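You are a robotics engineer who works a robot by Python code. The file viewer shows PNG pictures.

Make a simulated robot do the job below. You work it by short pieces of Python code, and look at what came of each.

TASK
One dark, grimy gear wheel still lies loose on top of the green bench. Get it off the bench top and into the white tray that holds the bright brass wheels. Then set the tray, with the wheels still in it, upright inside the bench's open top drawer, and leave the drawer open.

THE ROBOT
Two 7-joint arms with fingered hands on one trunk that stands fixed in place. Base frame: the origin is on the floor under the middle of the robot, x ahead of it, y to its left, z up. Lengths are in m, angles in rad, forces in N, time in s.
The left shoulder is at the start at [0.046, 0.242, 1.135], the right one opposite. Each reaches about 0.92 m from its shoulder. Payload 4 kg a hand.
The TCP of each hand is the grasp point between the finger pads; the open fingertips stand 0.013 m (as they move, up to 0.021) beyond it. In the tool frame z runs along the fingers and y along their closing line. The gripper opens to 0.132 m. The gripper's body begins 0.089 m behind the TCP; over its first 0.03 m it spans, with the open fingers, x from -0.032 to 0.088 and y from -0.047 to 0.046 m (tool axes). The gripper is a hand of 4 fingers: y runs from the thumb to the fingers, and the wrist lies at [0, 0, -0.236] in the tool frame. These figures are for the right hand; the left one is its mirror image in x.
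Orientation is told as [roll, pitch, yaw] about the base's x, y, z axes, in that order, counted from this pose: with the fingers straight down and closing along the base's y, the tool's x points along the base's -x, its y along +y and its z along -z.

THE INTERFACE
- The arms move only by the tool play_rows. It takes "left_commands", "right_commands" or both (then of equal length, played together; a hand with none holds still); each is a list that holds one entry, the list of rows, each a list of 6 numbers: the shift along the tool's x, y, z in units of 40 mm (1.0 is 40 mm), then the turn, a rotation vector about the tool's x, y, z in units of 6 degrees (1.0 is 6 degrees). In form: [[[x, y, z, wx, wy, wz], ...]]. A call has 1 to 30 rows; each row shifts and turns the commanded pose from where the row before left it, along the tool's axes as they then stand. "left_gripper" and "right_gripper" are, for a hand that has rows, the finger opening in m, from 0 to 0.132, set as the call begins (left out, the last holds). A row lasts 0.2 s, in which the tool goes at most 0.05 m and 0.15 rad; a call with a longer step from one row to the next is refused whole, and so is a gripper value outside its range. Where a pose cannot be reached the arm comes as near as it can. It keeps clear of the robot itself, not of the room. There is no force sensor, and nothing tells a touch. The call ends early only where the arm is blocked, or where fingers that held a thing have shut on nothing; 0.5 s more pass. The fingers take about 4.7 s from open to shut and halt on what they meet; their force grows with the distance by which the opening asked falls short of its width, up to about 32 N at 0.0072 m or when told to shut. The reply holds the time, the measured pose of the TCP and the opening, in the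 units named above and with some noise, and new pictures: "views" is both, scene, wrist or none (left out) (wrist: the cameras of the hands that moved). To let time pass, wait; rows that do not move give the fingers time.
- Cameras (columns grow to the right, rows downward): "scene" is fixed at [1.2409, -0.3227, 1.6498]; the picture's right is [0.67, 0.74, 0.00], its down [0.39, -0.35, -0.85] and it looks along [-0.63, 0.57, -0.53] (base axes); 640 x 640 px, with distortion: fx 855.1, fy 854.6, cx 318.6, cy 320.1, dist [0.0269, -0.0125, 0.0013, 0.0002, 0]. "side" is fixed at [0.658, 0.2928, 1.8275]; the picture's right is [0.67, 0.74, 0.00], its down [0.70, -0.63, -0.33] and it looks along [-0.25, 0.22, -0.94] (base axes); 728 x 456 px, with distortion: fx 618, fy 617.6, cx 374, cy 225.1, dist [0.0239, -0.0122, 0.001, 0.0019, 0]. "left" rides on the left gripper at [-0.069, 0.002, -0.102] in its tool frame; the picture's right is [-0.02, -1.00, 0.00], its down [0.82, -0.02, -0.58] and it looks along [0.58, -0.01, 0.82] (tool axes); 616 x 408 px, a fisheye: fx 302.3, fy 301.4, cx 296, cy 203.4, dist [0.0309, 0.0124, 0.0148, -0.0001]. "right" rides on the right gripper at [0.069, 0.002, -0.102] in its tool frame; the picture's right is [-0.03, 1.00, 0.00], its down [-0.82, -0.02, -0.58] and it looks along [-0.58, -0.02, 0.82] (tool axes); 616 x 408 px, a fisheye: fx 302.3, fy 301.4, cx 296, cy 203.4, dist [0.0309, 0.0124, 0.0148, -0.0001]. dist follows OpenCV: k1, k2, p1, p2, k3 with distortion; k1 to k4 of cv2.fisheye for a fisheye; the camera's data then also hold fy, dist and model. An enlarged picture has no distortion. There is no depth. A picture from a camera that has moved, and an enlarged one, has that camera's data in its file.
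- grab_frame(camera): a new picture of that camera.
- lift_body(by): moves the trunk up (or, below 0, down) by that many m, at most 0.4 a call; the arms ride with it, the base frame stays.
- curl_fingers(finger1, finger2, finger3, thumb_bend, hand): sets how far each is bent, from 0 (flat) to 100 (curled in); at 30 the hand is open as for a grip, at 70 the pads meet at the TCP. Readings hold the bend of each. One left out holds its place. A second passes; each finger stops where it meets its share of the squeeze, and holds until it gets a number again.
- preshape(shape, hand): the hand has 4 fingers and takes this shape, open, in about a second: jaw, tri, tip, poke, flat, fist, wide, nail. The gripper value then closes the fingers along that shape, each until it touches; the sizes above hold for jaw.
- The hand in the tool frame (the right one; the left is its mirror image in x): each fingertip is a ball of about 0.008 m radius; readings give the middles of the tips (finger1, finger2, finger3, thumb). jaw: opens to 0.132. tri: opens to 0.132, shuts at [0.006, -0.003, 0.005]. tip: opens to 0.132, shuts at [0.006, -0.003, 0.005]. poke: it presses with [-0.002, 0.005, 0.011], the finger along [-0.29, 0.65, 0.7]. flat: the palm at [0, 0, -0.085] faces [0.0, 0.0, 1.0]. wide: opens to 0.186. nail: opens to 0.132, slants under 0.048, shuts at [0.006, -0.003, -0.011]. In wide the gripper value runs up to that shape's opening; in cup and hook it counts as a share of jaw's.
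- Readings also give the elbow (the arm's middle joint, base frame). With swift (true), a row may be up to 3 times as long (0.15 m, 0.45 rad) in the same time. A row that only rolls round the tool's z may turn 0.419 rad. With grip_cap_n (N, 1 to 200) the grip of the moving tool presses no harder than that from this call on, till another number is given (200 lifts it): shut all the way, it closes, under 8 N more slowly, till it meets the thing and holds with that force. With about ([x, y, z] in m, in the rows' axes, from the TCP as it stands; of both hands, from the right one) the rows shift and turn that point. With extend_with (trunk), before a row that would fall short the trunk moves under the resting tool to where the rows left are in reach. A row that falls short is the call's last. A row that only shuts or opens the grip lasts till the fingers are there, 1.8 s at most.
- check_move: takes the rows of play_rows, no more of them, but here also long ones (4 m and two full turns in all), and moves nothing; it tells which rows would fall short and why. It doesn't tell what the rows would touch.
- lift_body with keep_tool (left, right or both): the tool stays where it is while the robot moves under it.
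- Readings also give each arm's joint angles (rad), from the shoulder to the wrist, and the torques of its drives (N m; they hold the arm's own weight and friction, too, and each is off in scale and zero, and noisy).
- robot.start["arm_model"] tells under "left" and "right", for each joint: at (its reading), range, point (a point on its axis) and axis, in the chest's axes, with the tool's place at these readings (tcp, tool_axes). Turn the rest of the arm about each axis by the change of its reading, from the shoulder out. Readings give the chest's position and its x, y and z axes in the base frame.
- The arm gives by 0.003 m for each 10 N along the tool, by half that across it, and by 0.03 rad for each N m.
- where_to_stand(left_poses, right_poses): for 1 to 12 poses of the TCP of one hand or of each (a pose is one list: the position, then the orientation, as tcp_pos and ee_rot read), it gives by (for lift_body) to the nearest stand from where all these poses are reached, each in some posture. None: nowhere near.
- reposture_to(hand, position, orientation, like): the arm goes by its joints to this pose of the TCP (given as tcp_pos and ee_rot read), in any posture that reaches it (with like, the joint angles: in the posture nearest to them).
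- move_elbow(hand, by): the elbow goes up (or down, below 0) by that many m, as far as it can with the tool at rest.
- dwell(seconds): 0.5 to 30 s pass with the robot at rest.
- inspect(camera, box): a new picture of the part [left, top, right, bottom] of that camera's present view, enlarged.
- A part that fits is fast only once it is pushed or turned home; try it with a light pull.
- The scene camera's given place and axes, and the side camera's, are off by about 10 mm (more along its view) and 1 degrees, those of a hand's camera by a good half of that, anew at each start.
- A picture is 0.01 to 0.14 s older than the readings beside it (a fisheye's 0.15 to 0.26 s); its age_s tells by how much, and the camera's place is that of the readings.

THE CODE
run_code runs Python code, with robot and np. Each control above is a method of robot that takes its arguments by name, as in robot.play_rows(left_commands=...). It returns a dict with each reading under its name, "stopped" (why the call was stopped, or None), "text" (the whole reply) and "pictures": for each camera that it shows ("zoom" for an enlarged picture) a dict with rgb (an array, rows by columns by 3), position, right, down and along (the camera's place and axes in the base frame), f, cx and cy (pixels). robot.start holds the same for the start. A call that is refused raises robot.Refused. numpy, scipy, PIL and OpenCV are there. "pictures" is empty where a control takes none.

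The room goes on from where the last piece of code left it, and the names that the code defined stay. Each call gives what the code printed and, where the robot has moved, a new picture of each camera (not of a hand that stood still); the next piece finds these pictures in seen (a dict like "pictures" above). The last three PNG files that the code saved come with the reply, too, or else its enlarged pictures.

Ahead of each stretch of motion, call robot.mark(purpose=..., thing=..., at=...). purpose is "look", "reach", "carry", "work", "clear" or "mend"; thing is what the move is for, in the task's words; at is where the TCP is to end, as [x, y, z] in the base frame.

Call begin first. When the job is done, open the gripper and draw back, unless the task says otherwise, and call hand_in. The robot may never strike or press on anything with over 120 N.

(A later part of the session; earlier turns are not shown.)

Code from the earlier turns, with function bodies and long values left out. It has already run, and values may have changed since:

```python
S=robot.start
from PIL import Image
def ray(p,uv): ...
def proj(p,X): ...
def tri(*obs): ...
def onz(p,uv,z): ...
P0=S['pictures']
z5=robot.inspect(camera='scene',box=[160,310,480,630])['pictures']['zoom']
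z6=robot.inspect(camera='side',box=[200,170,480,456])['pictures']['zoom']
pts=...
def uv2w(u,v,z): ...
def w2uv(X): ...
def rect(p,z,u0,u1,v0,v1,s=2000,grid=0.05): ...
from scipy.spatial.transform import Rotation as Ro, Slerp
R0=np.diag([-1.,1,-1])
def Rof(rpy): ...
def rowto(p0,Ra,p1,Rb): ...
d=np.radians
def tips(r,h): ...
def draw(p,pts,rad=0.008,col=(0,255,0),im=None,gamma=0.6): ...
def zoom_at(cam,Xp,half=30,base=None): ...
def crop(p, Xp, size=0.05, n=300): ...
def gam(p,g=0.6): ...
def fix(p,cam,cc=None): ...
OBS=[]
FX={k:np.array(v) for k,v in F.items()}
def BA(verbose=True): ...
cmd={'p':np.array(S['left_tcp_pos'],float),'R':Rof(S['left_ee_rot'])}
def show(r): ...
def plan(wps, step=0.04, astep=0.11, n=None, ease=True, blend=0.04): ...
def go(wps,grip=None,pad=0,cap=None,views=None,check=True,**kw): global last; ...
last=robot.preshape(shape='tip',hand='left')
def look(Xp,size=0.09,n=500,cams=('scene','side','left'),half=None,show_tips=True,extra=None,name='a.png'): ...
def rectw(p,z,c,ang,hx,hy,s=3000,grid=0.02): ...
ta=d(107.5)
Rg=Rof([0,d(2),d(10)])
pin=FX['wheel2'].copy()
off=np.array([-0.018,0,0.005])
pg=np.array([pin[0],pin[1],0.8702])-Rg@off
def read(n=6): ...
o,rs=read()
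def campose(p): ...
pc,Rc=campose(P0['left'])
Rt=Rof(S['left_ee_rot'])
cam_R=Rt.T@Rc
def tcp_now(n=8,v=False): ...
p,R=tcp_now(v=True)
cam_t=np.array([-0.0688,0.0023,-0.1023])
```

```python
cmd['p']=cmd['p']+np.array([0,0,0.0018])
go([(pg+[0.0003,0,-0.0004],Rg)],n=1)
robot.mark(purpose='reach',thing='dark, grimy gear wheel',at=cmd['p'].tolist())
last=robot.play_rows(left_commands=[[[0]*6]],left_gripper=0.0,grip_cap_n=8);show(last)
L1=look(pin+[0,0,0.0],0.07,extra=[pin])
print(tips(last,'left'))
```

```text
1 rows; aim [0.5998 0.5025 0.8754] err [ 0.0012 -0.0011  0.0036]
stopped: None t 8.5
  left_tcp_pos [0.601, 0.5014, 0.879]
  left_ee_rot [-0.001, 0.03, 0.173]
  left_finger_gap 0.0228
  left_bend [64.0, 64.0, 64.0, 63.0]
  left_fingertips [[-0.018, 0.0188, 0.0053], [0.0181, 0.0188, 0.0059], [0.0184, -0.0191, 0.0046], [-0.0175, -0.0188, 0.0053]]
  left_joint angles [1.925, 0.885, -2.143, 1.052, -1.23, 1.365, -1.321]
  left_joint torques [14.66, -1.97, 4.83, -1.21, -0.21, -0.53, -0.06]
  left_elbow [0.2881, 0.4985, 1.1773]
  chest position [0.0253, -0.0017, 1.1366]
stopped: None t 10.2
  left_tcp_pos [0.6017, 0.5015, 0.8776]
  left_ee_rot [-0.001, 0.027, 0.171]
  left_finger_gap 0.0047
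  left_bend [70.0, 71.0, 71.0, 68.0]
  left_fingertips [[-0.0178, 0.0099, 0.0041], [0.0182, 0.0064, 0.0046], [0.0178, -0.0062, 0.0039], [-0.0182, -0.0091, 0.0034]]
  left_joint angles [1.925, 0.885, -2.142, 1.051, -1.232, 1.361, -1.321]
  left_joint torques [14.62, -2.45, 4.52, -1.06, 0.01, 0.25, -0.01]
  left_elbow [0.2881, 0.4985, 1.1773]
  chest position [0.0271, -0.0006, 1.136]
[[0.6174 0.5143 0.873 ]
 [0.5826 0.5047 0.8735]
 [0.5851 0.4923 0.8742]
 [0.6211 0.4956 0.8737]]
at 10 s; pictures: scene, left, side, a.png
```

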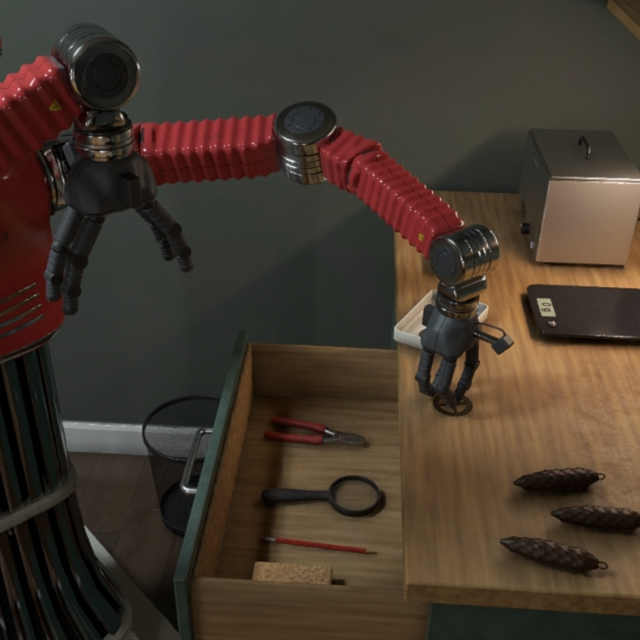

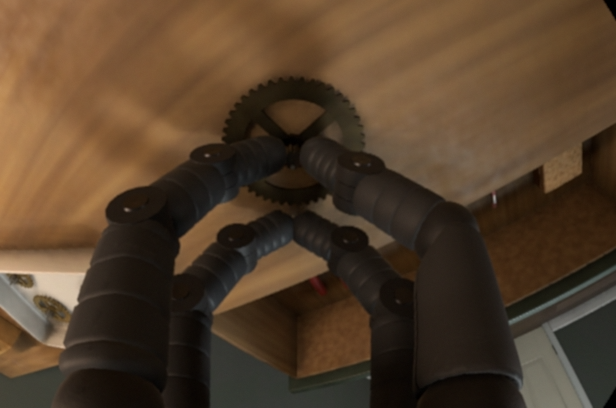

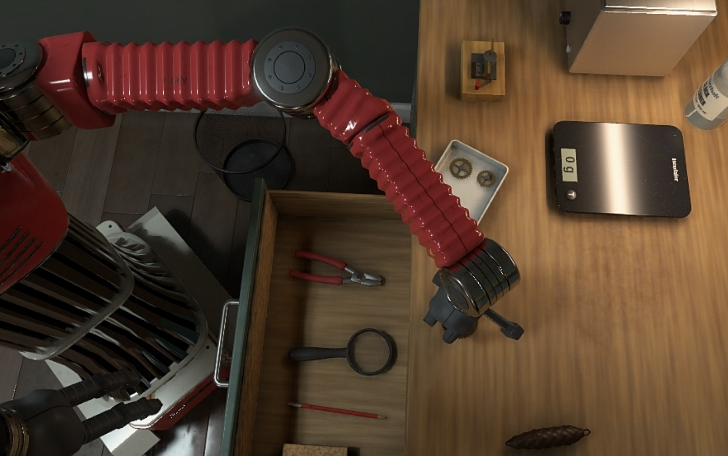

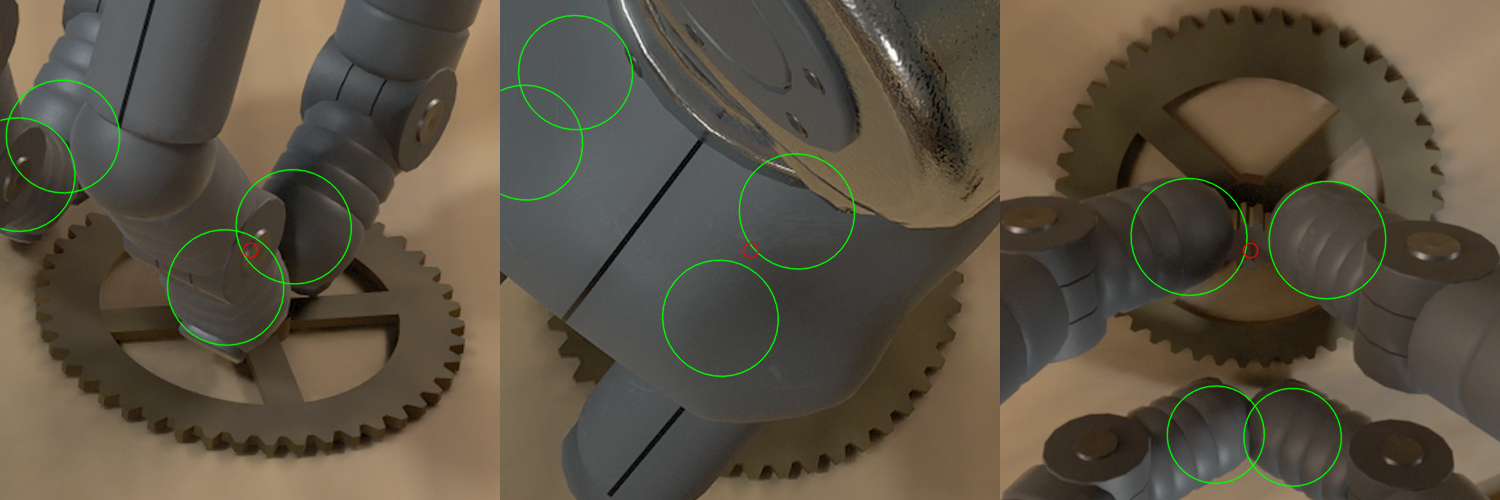

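```python
ex=np.array([np.cos(ta),np.sin(ta),0]);ey=np.array([-np.sin(ta),np.cos(ta),0])
TC=np.array([0.463,0.652,0])-0.001*ey
Rp=Rof([0,d(2),d(17.5)])
pp=TC+0.004*ex-0.015*ey+[0,0,0.877]-Rp@off
robot.mark(purpose='carry',thing='dark, grimy gear wheel',at=pp.tolist())
go([(cmd['p']+[0,0,0.032],Rg)],step=0.008)
pw=np.array(last['left_tcp_pos'])+Rof(last['left_ee_rot'])@off
L1=look(pw+[0,0,-0.005],0.09,show_tips=False)
```

```text
6 rows; aim [0.5998 0.5025 0.9074] err [ 0.0012  0.0005 -0.0023]
stopped: None t 11.8
  left_tcp_pos [0.601, 0.503, 0.9051]
  left_ee_rot [0.004, 0.037, 0.173]
  left_finger_gap 0.0021
  left_bend [69.0, 71.0, 71.0, 69.0]
  left_fingertips [[-0.0182, 0.01, 0.0054], [0.018, 0.0063, 0.005], [0.0187, -0.0059, 0.005], [-0.0181, -0.0099, 0.0052]]
  left_joint angles [1.969, 0.885, -2.131, 1.044, -1.236, 1.426, -1.323]
  left_joint torques [19.31, -3.98, 6.96, -1.86, 0.13, 0.06, -0.07]
  left_elbow [0.282, 0.4984, 1.1925]
  chest position [0.0276, -0.0001, 1.136]
at 12 s; pictures: scene, left, side, a.png
```

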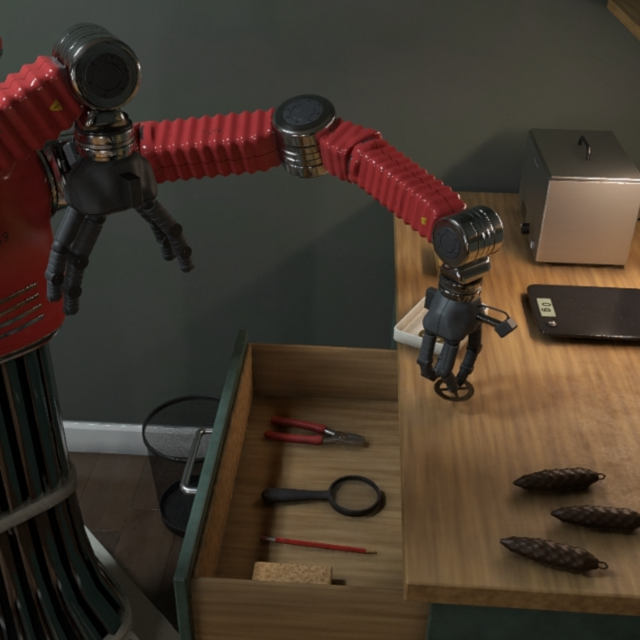

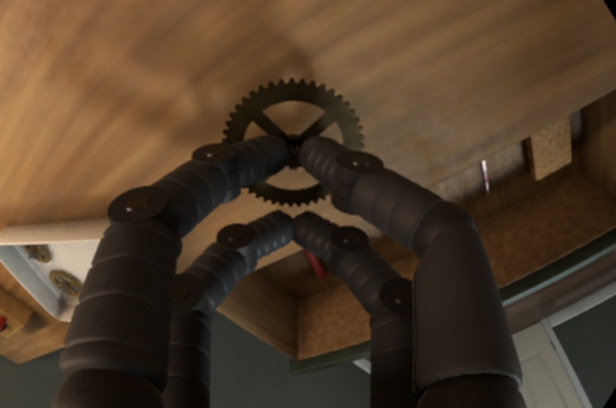

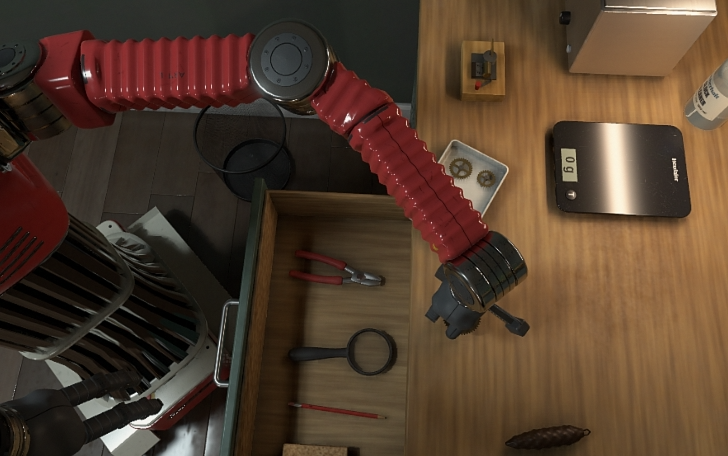

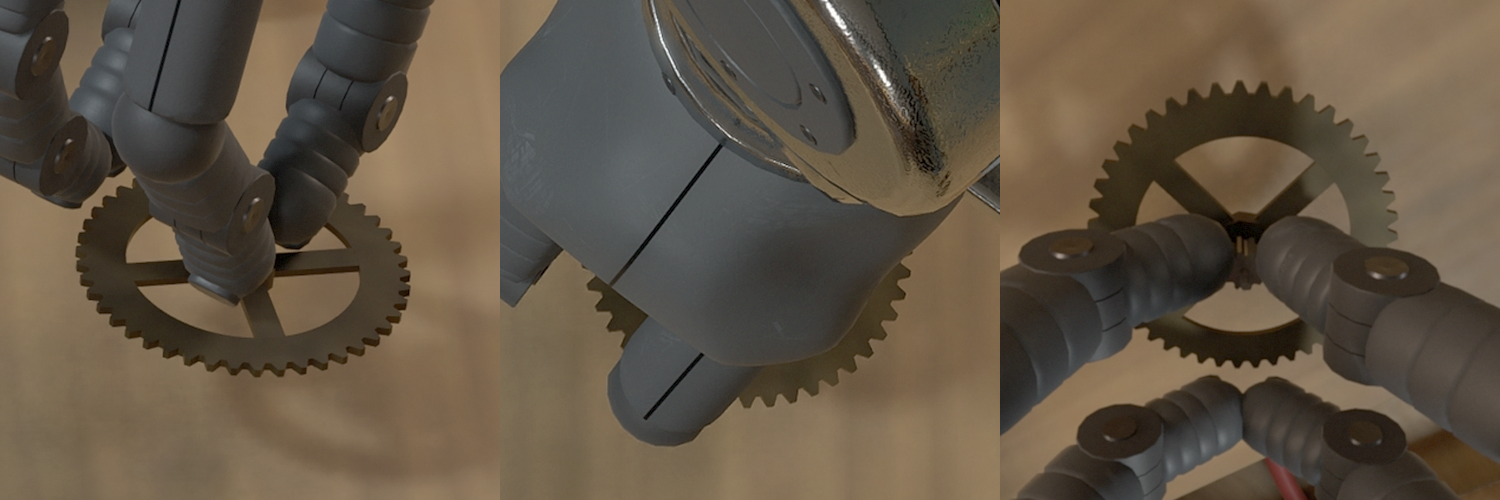

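```python
cmd['p']=cmd['p']+np.array([0.0005,0,-0.0015])
offw=np.array([-0.0165,0,0.005])
pp=TC+0.004*ex-0.014*ey+[0,0,0.879]-Rp@offw
robot.mark(purpose='carry',thing='dark, grimy gear wheel',at=pp.tolist())
go([(cmd['p']+[-0.015,0.015,0.025],Rg),(pp+[0.005,-0.005,0.045],Rp),(pp+[0,0,0.028],Rp)],step=0.025,blend=0.015)
pw=np.array(last['left_tcp_pos'])+Rof(last['left_ee_rot'])@off
rim=[TC+a*ex+b*ey+[0,0,0.8845] for a,b in [(x,y) for x in np.linspace(-.07,.07,8) for y in (-.055,.055)]+[(x,y) for y in np.linspace(-.045,.045,5) for x in (-.08,.08)]]
L1=look(pw+[0,0,-0.025],0.19,show_tips=False,extra=rim+[FX['w1'],FX['w2'],FX['w3']])
```

```text
11 rows; aim [0.4605 0.6554 0.9126] err [-0.0007  0.0013  0.0003]
stopped: None t 14.4
  left_tcp_pos [0.4598, 0.6567, 0.9129]
  left_ee_rot [0.004, 0.038, 0.307]
  left_finger_gap 0.0021
  left_bend [69.0, 71.0, 71.0, 69.0]
  left_fingertips [[-0.0182, 0.01, 0.0054], [0.018, 0.0063, 0.005], [0.0187, -0.0059, 0.005], [-0.0181, -0.0099, 0.0052]]
  left_joint angles [2.138, 1.339, -2.136, 1.227, -1.435, 1.539, -1.41]
  left_joint torques [13.09, -7.81, 7.74, -0.18, -0.06, 0.01, 0.01]
  left_elbow [0.1444, 0.581, 1.1702]
  chest position [0.0277, -0.0005, 1.1358]
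at 14 s; pictures: scene, left, side, a.png
```

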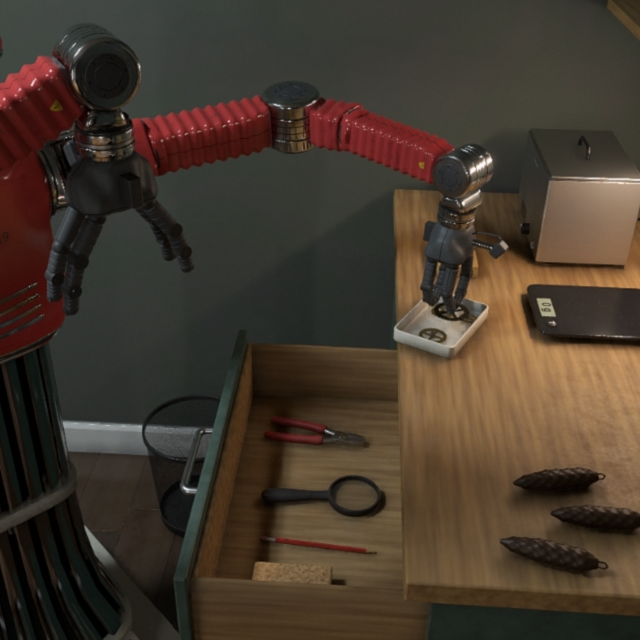

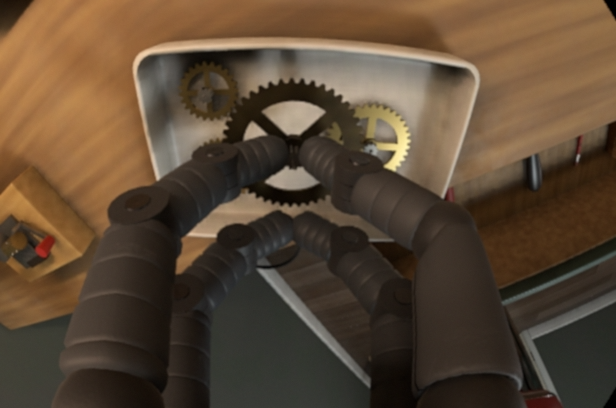

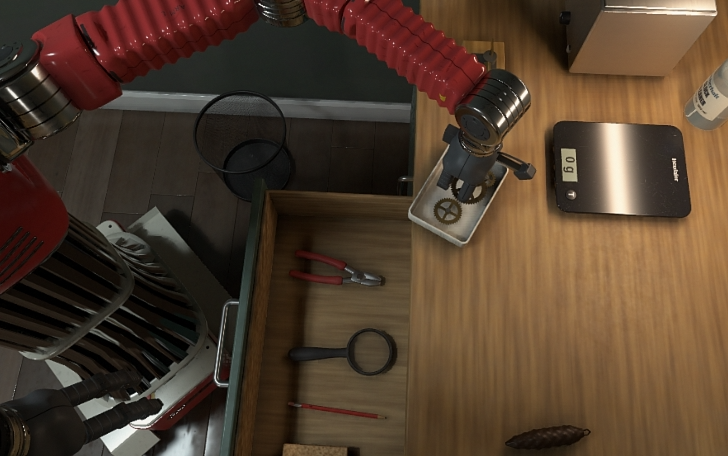

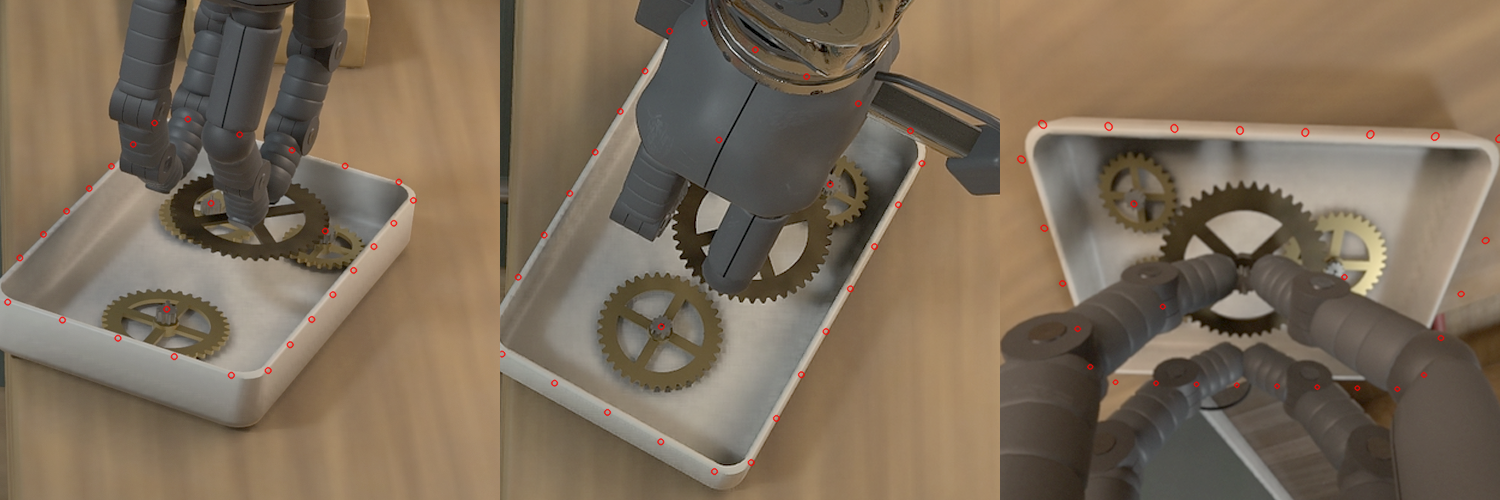

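```python
pp2=pp+[0.0005,-0.0008,-0.0015]
robot.mark(purpose='carry',thing='dark, grimy gear wheel',at=pp2.tolist())
go([(pp2,Rp)],step=0.01)
pw=np.array(last['left_tcp_pos'])+Rof(last['left_ee_rot'])@off
L1=look(pw+[0,0,-0.01],0.11,show_tips=False,extra=[FX['w1'],FX['w2'],FX['w3']])
```

```text
5 rows; aim [0.461  0.6546 0.8831] err [0.0001 0.0006 0.001 ]
stopped: None t 15.9
  left_tcp_pos [0.4611, 0.6552, 0.8841]
  left_ee_rot [0.004, 0.035, 0.308]
  left_finger_gap 0.0027
  left_bend [68.0, 71.0, 71.0, 69.0]
  left_fingertips [[-0.0172, 0.0107, 0.0047], [0.018, 0.0063, 0.005], [0.0187, -0.0059, 0.005], [-0.0172, -0.0089, 0.004]]
  left_joint angles [2.07, 1.333, -2.142, 1.227, -1.419, 1.464, -1.407]
  left_joint torques [11.54, -6.3, 7.04, 0.17, 0.07, -0.06, 0.01]
  left_elbow [0.1488, 0.5797, 1.1606]
  chest position [0.0274, -0.0007, 1.1358]
at 16 s; pictures: scene, left, side, a.png
```

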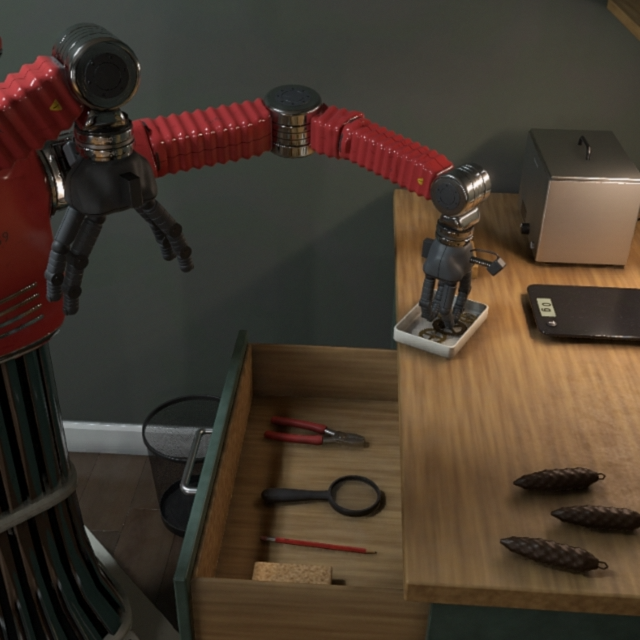

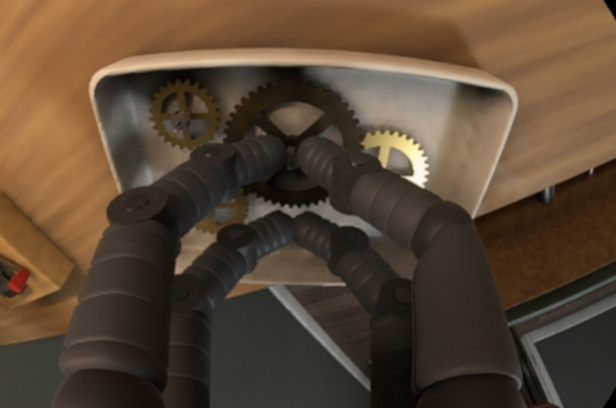

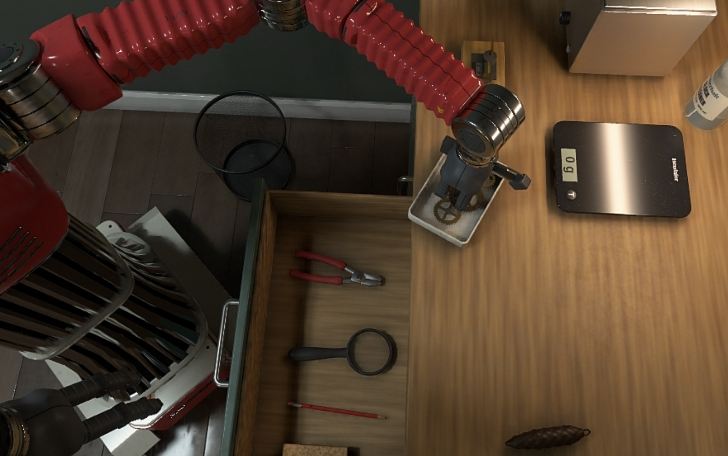

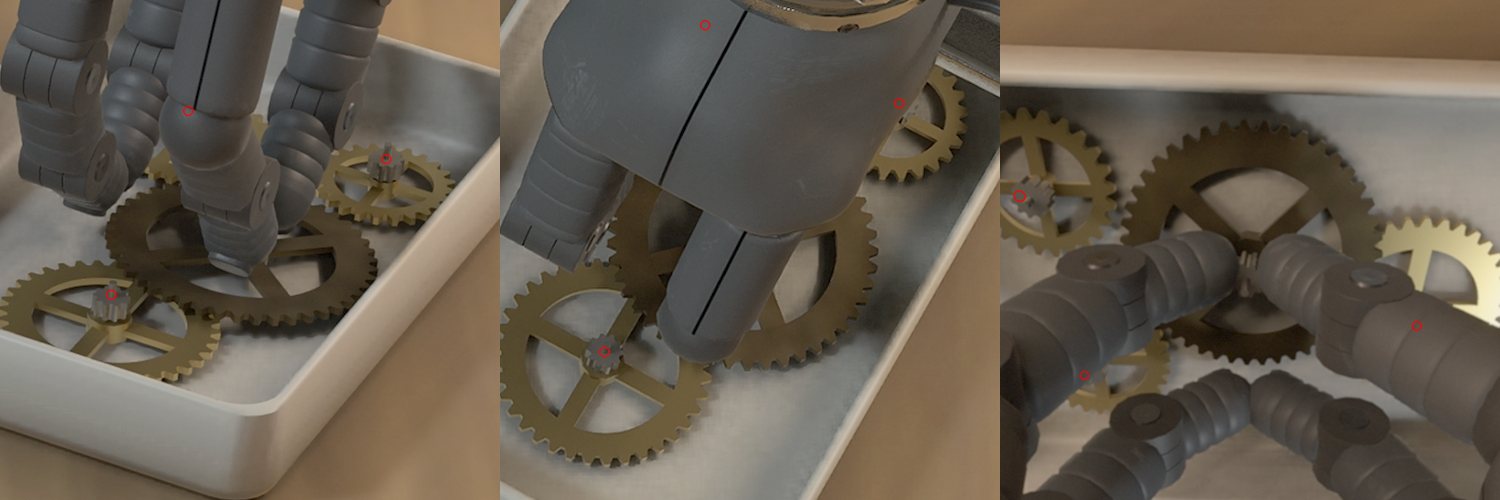

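```python
zS=robot.inspect(camera='side',box=[245,175,430,456])['pictures']['zoom']
zS1=robot.inspect(camera='side',box=[250,185,430,310])['pictures']['zoom']
zS2=robot.inspect(camera='side',box=[240,310,430,440])['pictures']['zoom']
zC=robot.inspect(camera='scene',box=[190,335,440,595])['pictures']['zoom']
for n,(a,b) in pts.items():
    Xn,e=tri((fix(z6,'side'),a),(fix(z5,'scene'),b)); print(n,w2uv(Xn),round(e[0],4))
for uv in [(419,5),(414,150),(410,250),(405,450)]:
    print('edge side',w2uv(onz(fix(P0['side'],'side'),uv,0.859)))
a=rect(fix(zS,'side'),0.692,-0.17,0.3,0.42,0.75); b=rect(fix(zC,'scene'),0.692,-0.17,0.3,0.42,0.75)
Image.fromarray(np.hstack([a,b])).save('drawer.png')
```

```text
floor far-front corner [-0.1406  0.4584  0.6937] 0.0001
top far-front inner [-0.1434  0.4559  0.8012] 0.0015
plier h1 end [-0.0634  0.502   0.6971] 0.0004
plier h2 end [-0.0234  0.494   0.6956] 0.0001
plier tip [-0.018   0.6676  0.6977] 0.0004
plier pivot [-0.0257  0.6273  0.6973] 0.0009
mag handle end [0.1261 0.5085 0.6971] 0.0008
mag centre [0.1146 0.6545 0.6976] 0.0002
pencil end [0.2139 0.5158 0.6942] 0.0002
pencil tip [0.2274 0.6904 0.6929] 0.0006
cork c1 [0.2802 0.5164 0.7169] 0.0003
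cork c2 [0.2791 0.6254 0.7172] 0.0
front top far [-0.1648  0.4401  0.8158] 0.0006
edge side [-0.5202  0.7117  0.859 ]
edge side [-0.2152  0.7134  0.859 ]
edge side [-0.0327  0.7132  0.859 ]
edge side [0.2765 0.717  0.859 ]
at 16 s; pictures: drawer.png
```

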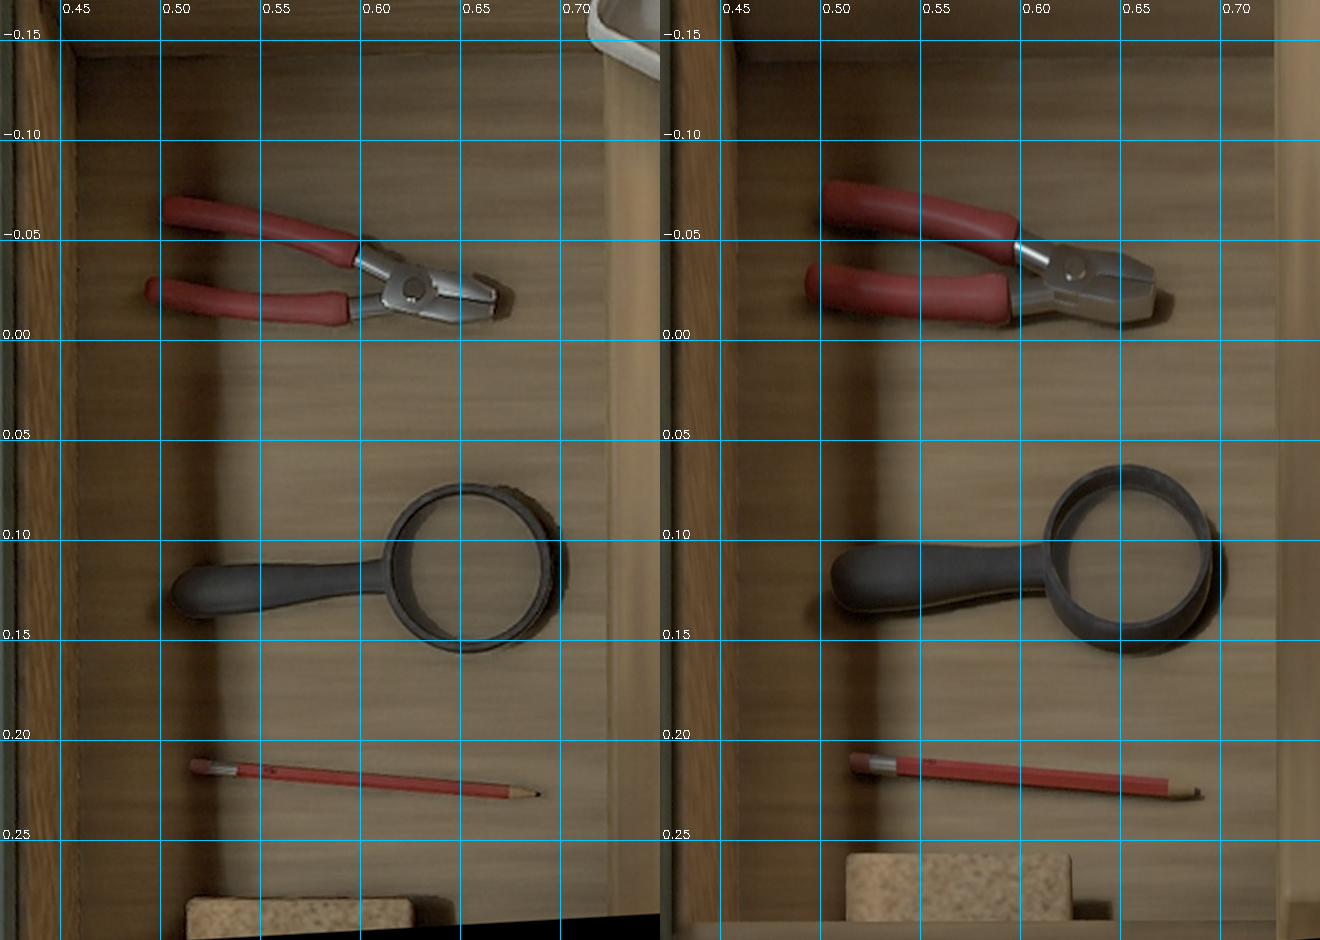

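```python
al=d(24);nn=np.array([np.cos(al),np.sin(al)])
Rm=Rof([0,0,d(159)]);Rpl=Rof([0,0,d(135)])
m0=uv2w(0.057,0.5815,0.7065)
up=cmd['p']+[0,0,0.05]
wps=[(up,Rof([0,d(1),d(19)])),(uv2w(0.0,0.60,0.925),Rof([0,0,d(95)])),(m0+[0,0,0.08],Rof([0,0,d(150)])),(m0+[0,0,0.03],Rm)]
rows,_,_=plan(wps,step=0.035,astep=0.135,blend=0.025);print(len(rows),robot.check_move(left_commands=[rows])['text'])
robot.mark(purpose='clear',thing='dark, grimy gear wheel',at=cmd['p'].tolist())
last=robot.play_rows(left_commands=[[[0]*6]],left_gripper=0.02);show(last)
L1=look(pw+[0,0,-0.01],0.11,show_tips=False,extra=[FX['w1'],FX['w2'],FX['w3']])
```

```text
22 every row is in reach
left fingertips at the last pose, as now bent (base frame): [[0.43, 0.367, 0.73], [0.466, 0.359, 0.73], [0.47, 0.37, 0.73], [0.438, 0.385, 0.731]]
stopped: None t 18.2
  left_tcp_pos [0.4616, 0.654, 0.8843]
  left_ee_rot [-0.001, 0.031, 0.305]
  left_finger_gap 0.0218
  left_bend [64.0, 64.0, 64.0, 63.0]
  left_fingertips [[-0.0186, 0.0187, 0.0055], [0.0184, 0.0181, 0.005], [0.0173, -0.0178, 0.0054], [-0.0171, -0.0203, 0.0061]]
  left_joint angles [2.072, 1.337, -2.14, 1.23, -1.417, 1.464, -1.408]
  left_joint torques [10.09, -5.34, 5.44, -0.14, -0.24, 0.06, 0.0]
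  left_elbow [0.15, 0.5798, 1.163]
  chest position [0.0265, -0.0023, 1.1367]
at 18 s; pictures: scene, left, side, a.png
```

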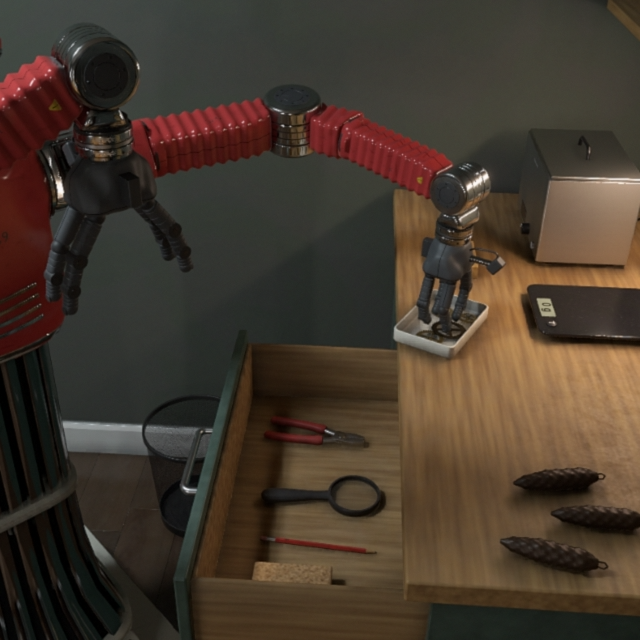

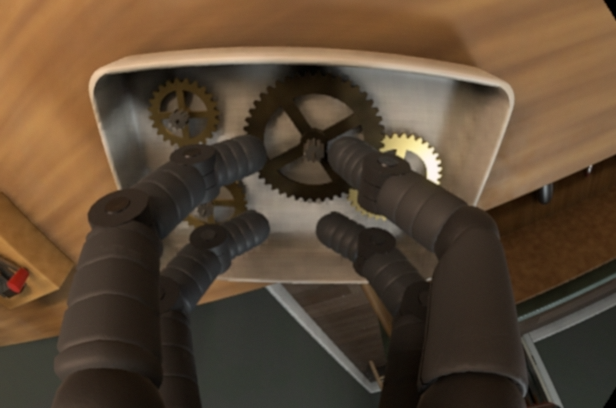

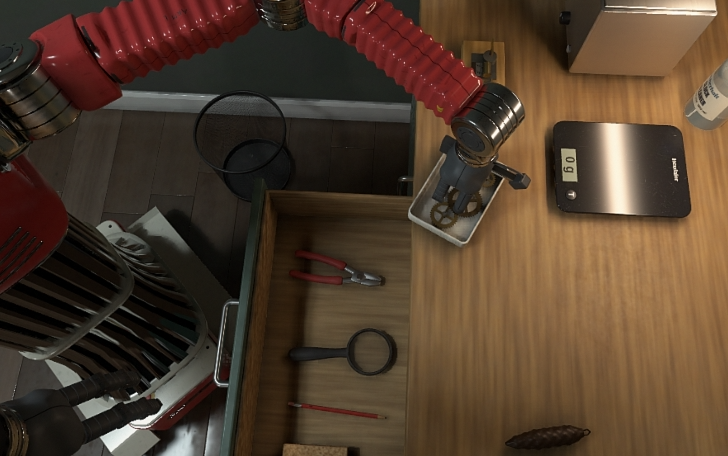

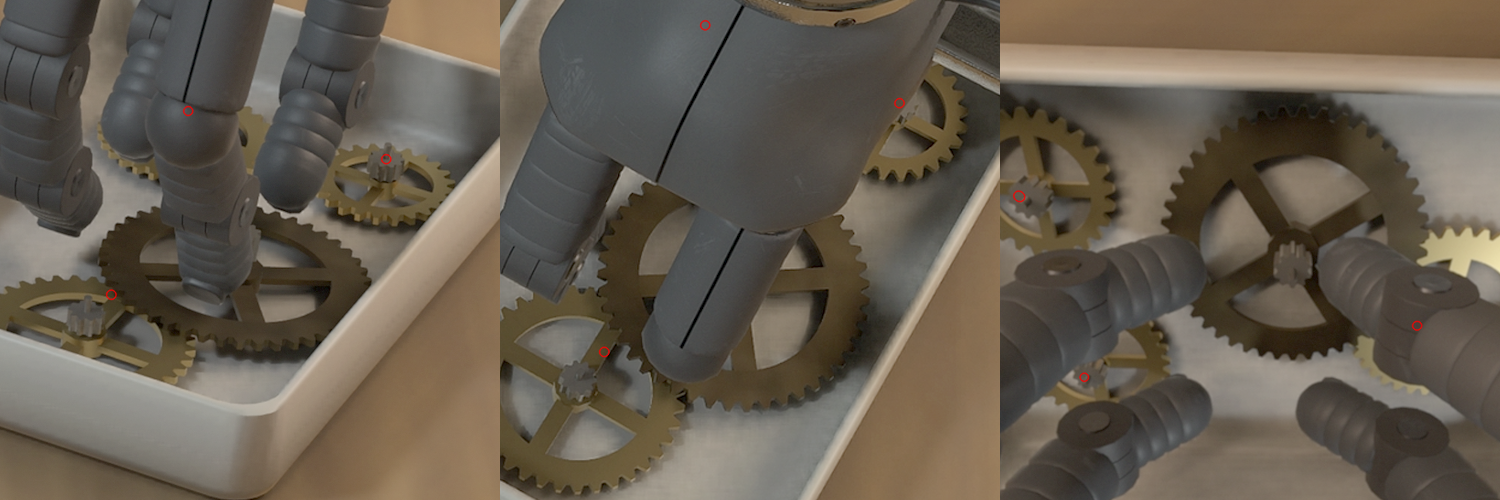

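```python
up=cmd['p']+[0,0,0.03]
robot.mark(purpose='clear',thing='dark, grimy gear wheel',at=up.tolist())
go([(up,Rp)],n=3)
robot.mark(purpose='reach',thing='magnifier in the open top drawer, to make room for the tray',at=m0.tolist())
wps=[(up+[0,-0.01,0.025],Rof([0,d(1),d(22)])),(uv2w(0.0,0.60,0.925),Rof([0,0,d(95)])),(m0+[0,0,0.08],Rof([0,0,d(150)])),(m0+[0,0,0.03],Rm)]
go(wps,grip=0.07,step=0.035,astep=0.135,blend=0.025)
L1=look(FX['piv'],0.08,extra=[FX['piv']])
L2=look(np.array(last['left_tcp_pos'])+[0,0,-0.015],0.16,name='b.png')
```

```text
3 rows; aim [0.461  0.6546 0.9131] err [ 0.002  0.001 -0.002]
stopped: None t 19.3
  left_tcp_pos [0.463, 0.6556, 0.9111]
  left_ee_rot [0.003, 0.033, 0.307]
  left_finger_gap 0.022
  left_bend [64.0, 64.0, 64.0, 63.0]
  left_fingertips [[-0.0186, 0.0187, 0.0055], [0.0184, 0.0181, 0.005], [0.0173, -0.0178, 0.0054], [-0.0178, -0.0173, 0.0047]]
  left_joint angles [2.115, 1.337, -2.11, 1.227, -1.438, 1.539, -1.405]
  left_joint torques [12.01, -7.8, 7.65, -0.57, 0.14, 0.06, -0.06]
  left_elbow [0.1492, 0.5811, 1.167]
  chest position [0.0269, -0.0018, 1.1367]
21 rows; aim [0.4515 0.3709 0.7365] err [-0.0002  0.0001 -0.0019]
stopped: None t 24.0
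  left_tcp_pos [0.4513, 0.371, 0.7346]
  left_ee_rot [-0.002, -0.004, 2.772]
  left_finger_gap 0.0692
  left_bend [49.0, 49.0, 49.0, 49.0]
  left_fingertips [[-0.0176, 0.0428, 0.0045], [0.0184, 0.0435, 0.0047], [0.0179, -0.0431, 0.005], [-0.0181, -0.0434, 0.0045]]
  left_joint angles [1.733, 1.117, -2.131, 1.864, -1.7, 1.086, 1.974]
  left_joint torques [14.39, 0.05, 7.2, 1.22, -0.05, -0.05, 0.01]
  left_elbow [0.2232, 0.5508, 1.1305]
  chest position [0.0269, -0.0018, 1.137]
at 24 s; pictures: scene, left, side, a.png, b.png
```

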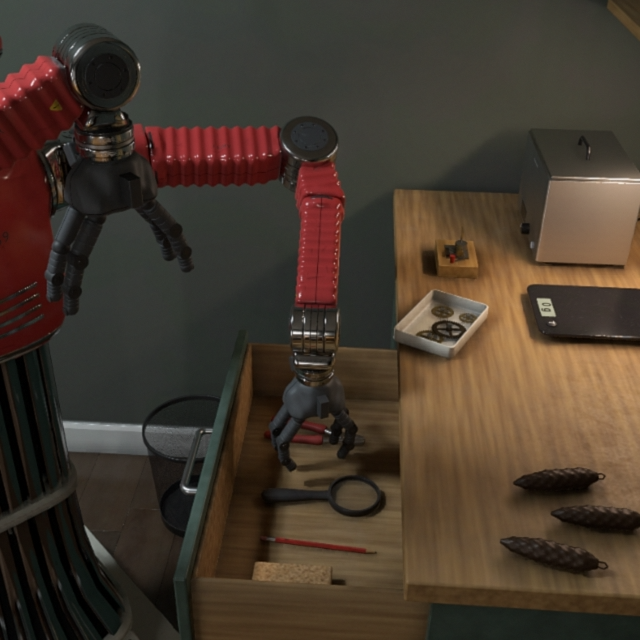

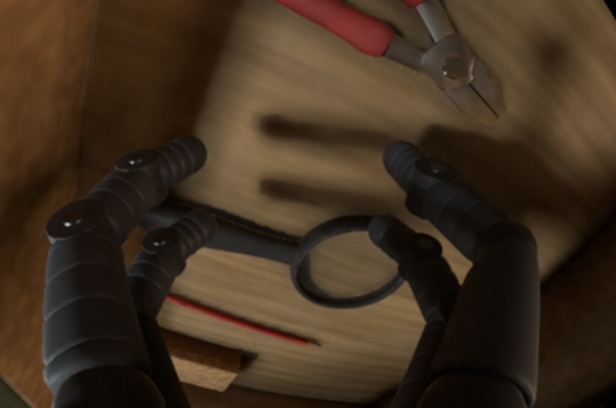

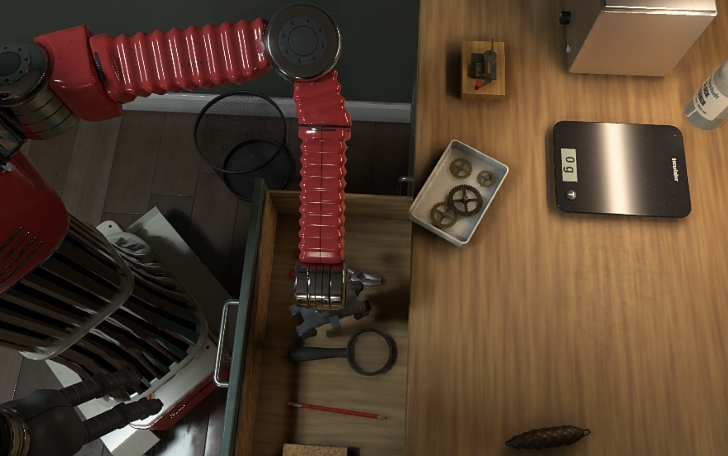

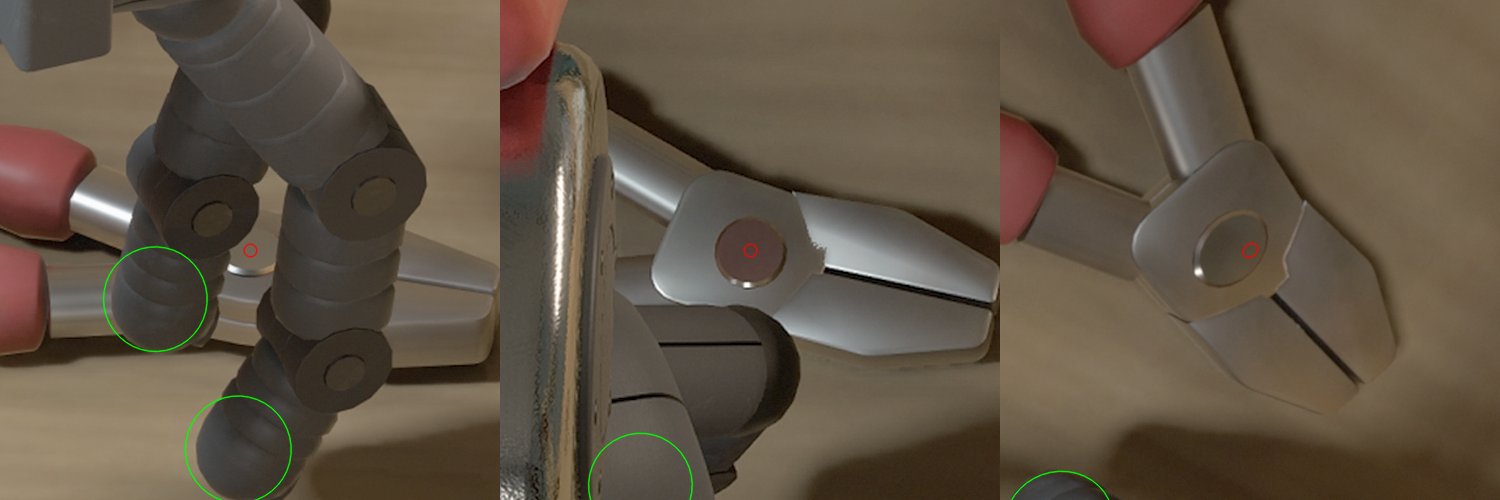

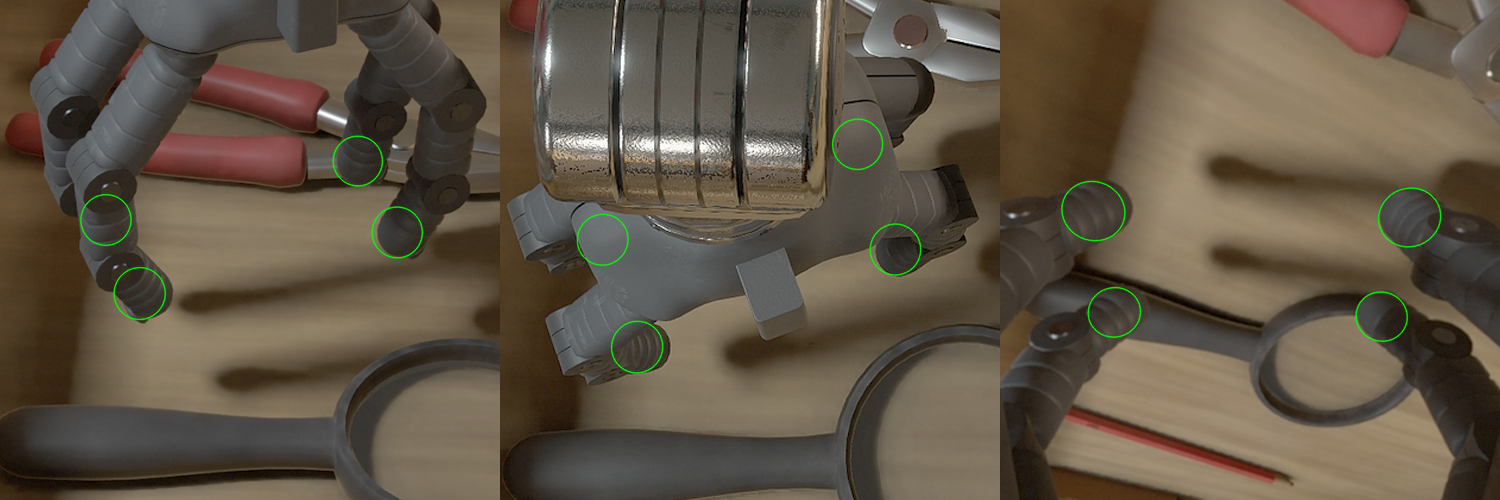

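```python
tl=tips(last,'left')
for i,uv in {3:(160,298),2:(245,448)}.items(): OBS.append(('scene',L1['scene'],uv,tl[i],0.001))
OBS.append(('scene',L2['scene'],(147,293),tl[1],0.001))
for i,uv in {1:(144,347),2:(398,252)}.items(): OBS.append(('side',L2['side'],uv,tl[i],0.001))
OBS.append(('left',L1['left'],(231,247),'piv',0.001))
BA()
ringc=uv2w(0.1145,0.654,0.70)
def circ(c,r,n=16): return [np.array(c)+r*np.array([np.cos(t),np.sin(t),0]) for t in np.linspace(0,2*np.pi,n,endpoint=False)]
L3=look(ringc,0.11,show_tips=False,extra=circ(ringc,0.0425))
L4=look(FX['pencil tip'],0.05,show_tips=False,extra=[FX['pencil tip']],name='b.png')
```

```text
scene [ 0.0001  0.0028 -0.0148 -0.0065 -0.0058 -0.0187]
side [-0.0013  0.0028 -0.0101 -0.0072 -0.0025 -0.0028]
left [ 0.0009 -0.0031  0.0046 -0.     -0.0008 -0.0012]
right [-0.0015 -0.0012 -0.0047 -0.0049 -0.0103  0.0097]
wheel [0.6728 0.5444 0.8717] [0.0004 0.0006 0.0007]
w1 [0.4329 0.6889 0.872 ] [0.0006 0.0008 0.001 ]
w2 [0.475  0.708  0.8716] [0.0006 0.0008 0.001 ]
w3 [0.4739 0.618  0.8723] [0.0005 0.0006 0.0008]
piv [0.4269 0.4585 0.7033] [0.0005 0.0006 0.0009]
pencil tip [0.6483 0.3266 0.6925] [0.0018 0.0019 0.0039]
cork c2 [0.639  0.2441 0.7169] [0.0018 0.0017 0.0038]
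front top far [0.1937 0.4269 0.8161] [0.0031 0.0022 0.0039]
floor far-front corner [0.2236 0.4225 0.694 ] [0.003  0.0022 0.0042]
wheel2 [0.6165 0.5051 0.8725] [0.0004 0.0003 0.0005]
res mm [0.1, 0.0, 0.0, 0.3, 0.2, 0.1, 0.3, 0.2, 0.4, 0.3, 0.3, 0.2, 0.1, 0.1, 0.1, 0.3, 0.3, 0.4, 0.4, 0.7, 1.7, 0.4, 0.8, 1.3, 0.6, 1.6, 0.5, 0.2, 1.6, 2.1, 0.3, 1.1, 1.1, 0.4, 1.4, 2.0, 1.5, 0.4, 0.4, 0.2, 0.2, 0.7, 0.7, 0.1, 0.1, 1.0, 1.2, 1.6, 0.8, 1.1, 0.4, 0.1, 0.3, 0.1, 0.2, 0.4, 0.1, 1.3, 1.0, 0.9, 1.4]
at 24 s; pictures: a.png, b.png
```

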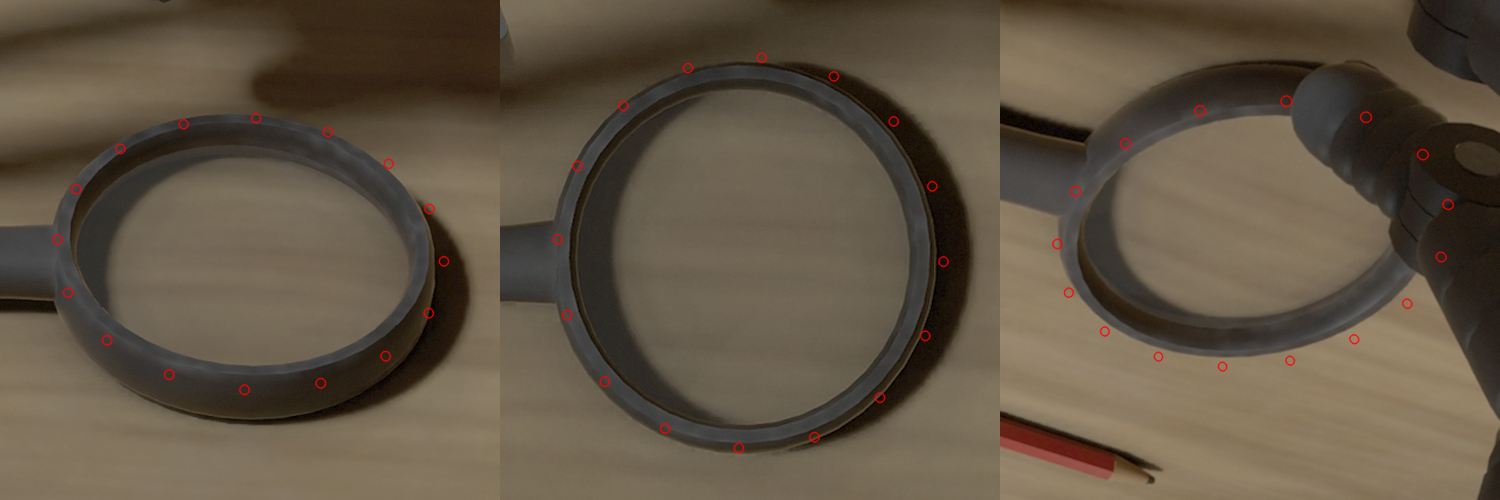

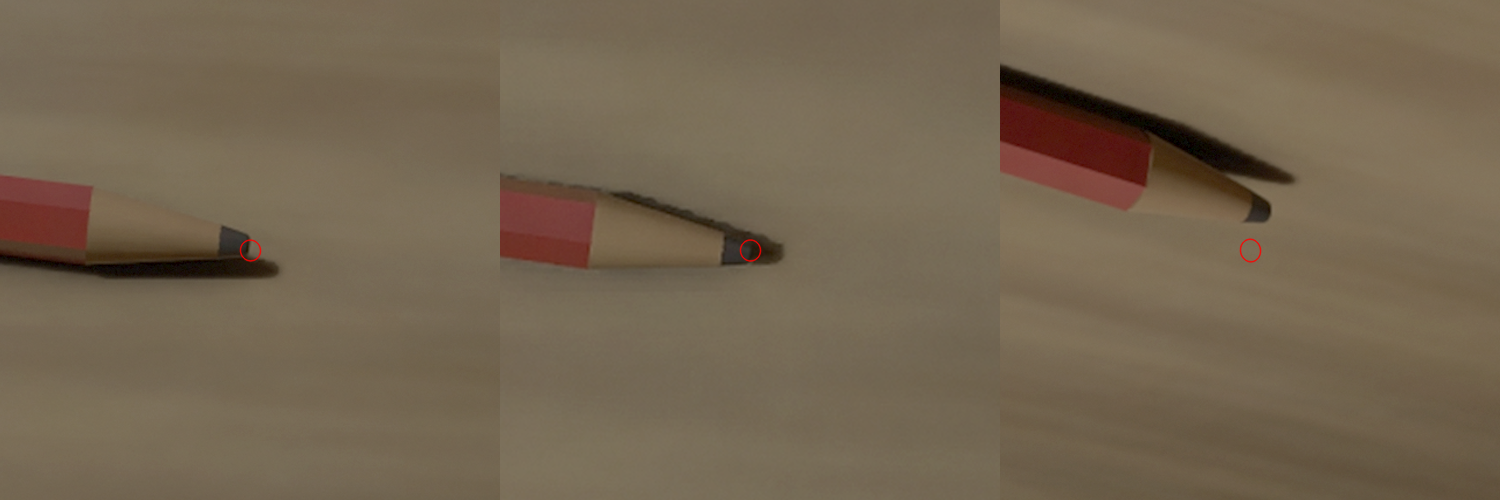

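```python
m1=uv2w(0.057+0.043*nn[0],0.5815+0.043*nn[1],0.7065)
robot.mark(purpose='work',thing='magnifier in the open top drawer, to make room for the tray',at=m1.tolist())
go([(m0,Rm),(m1,Rm)],step=0.01,blend=0.006)
def dmap(z=0.695):
    zS=robot.inspect(camera='side',box=[245,175,430,456])['pictures']['zoom']
    zC=robot.inspect(camera='scene',box=[190,335,440,595])['pictures']['zoom']
    a=rect(fix(zS,'side'),z,-0.17,0.3,0.42,0.75); b=rect(fix(zC,'scene'),z,-0.17,0.3,0.42,0.75)
    Image.fromarray(np.hstack([a,b])).save('drawer.png')
dmap(0.692)
```

```text
9 rows; aim [0.4916 0.3555 0.7065] err [-0.0006  0.0008 -0.0014]
stopped: None t 26.1
  left_tcp_pos [0.491, 0.3563, 0.7051]
  left_ee_rot [0.0, -0.004, 2.772]
  left_finger_gap 0.0692
  left_bend [49.0, 49.0, 49.0, 49.0]
  left_fingertips [[-0.0176, 0.0428, 0.0045], [0.0184, 0.0435, 0.0047], [0.0179, -0.0431, 0.005], [-0.0181, -0.0434, 0.0045]]
  left_joint angles [1.658, 0.97, -2.122, 1.688, -1.651, 1.018, 1.943]
  left_joint torques [16.25, 0.25, 7.02, 0.65, -0.06, -0.14, 0.03]
  left_elbow [0.2654, 0.5157, 1.1184]
  chest position [0.0269, -0.0019, 1.1372]
at 26 s; pictures: scene, left, side, drawer.png
```

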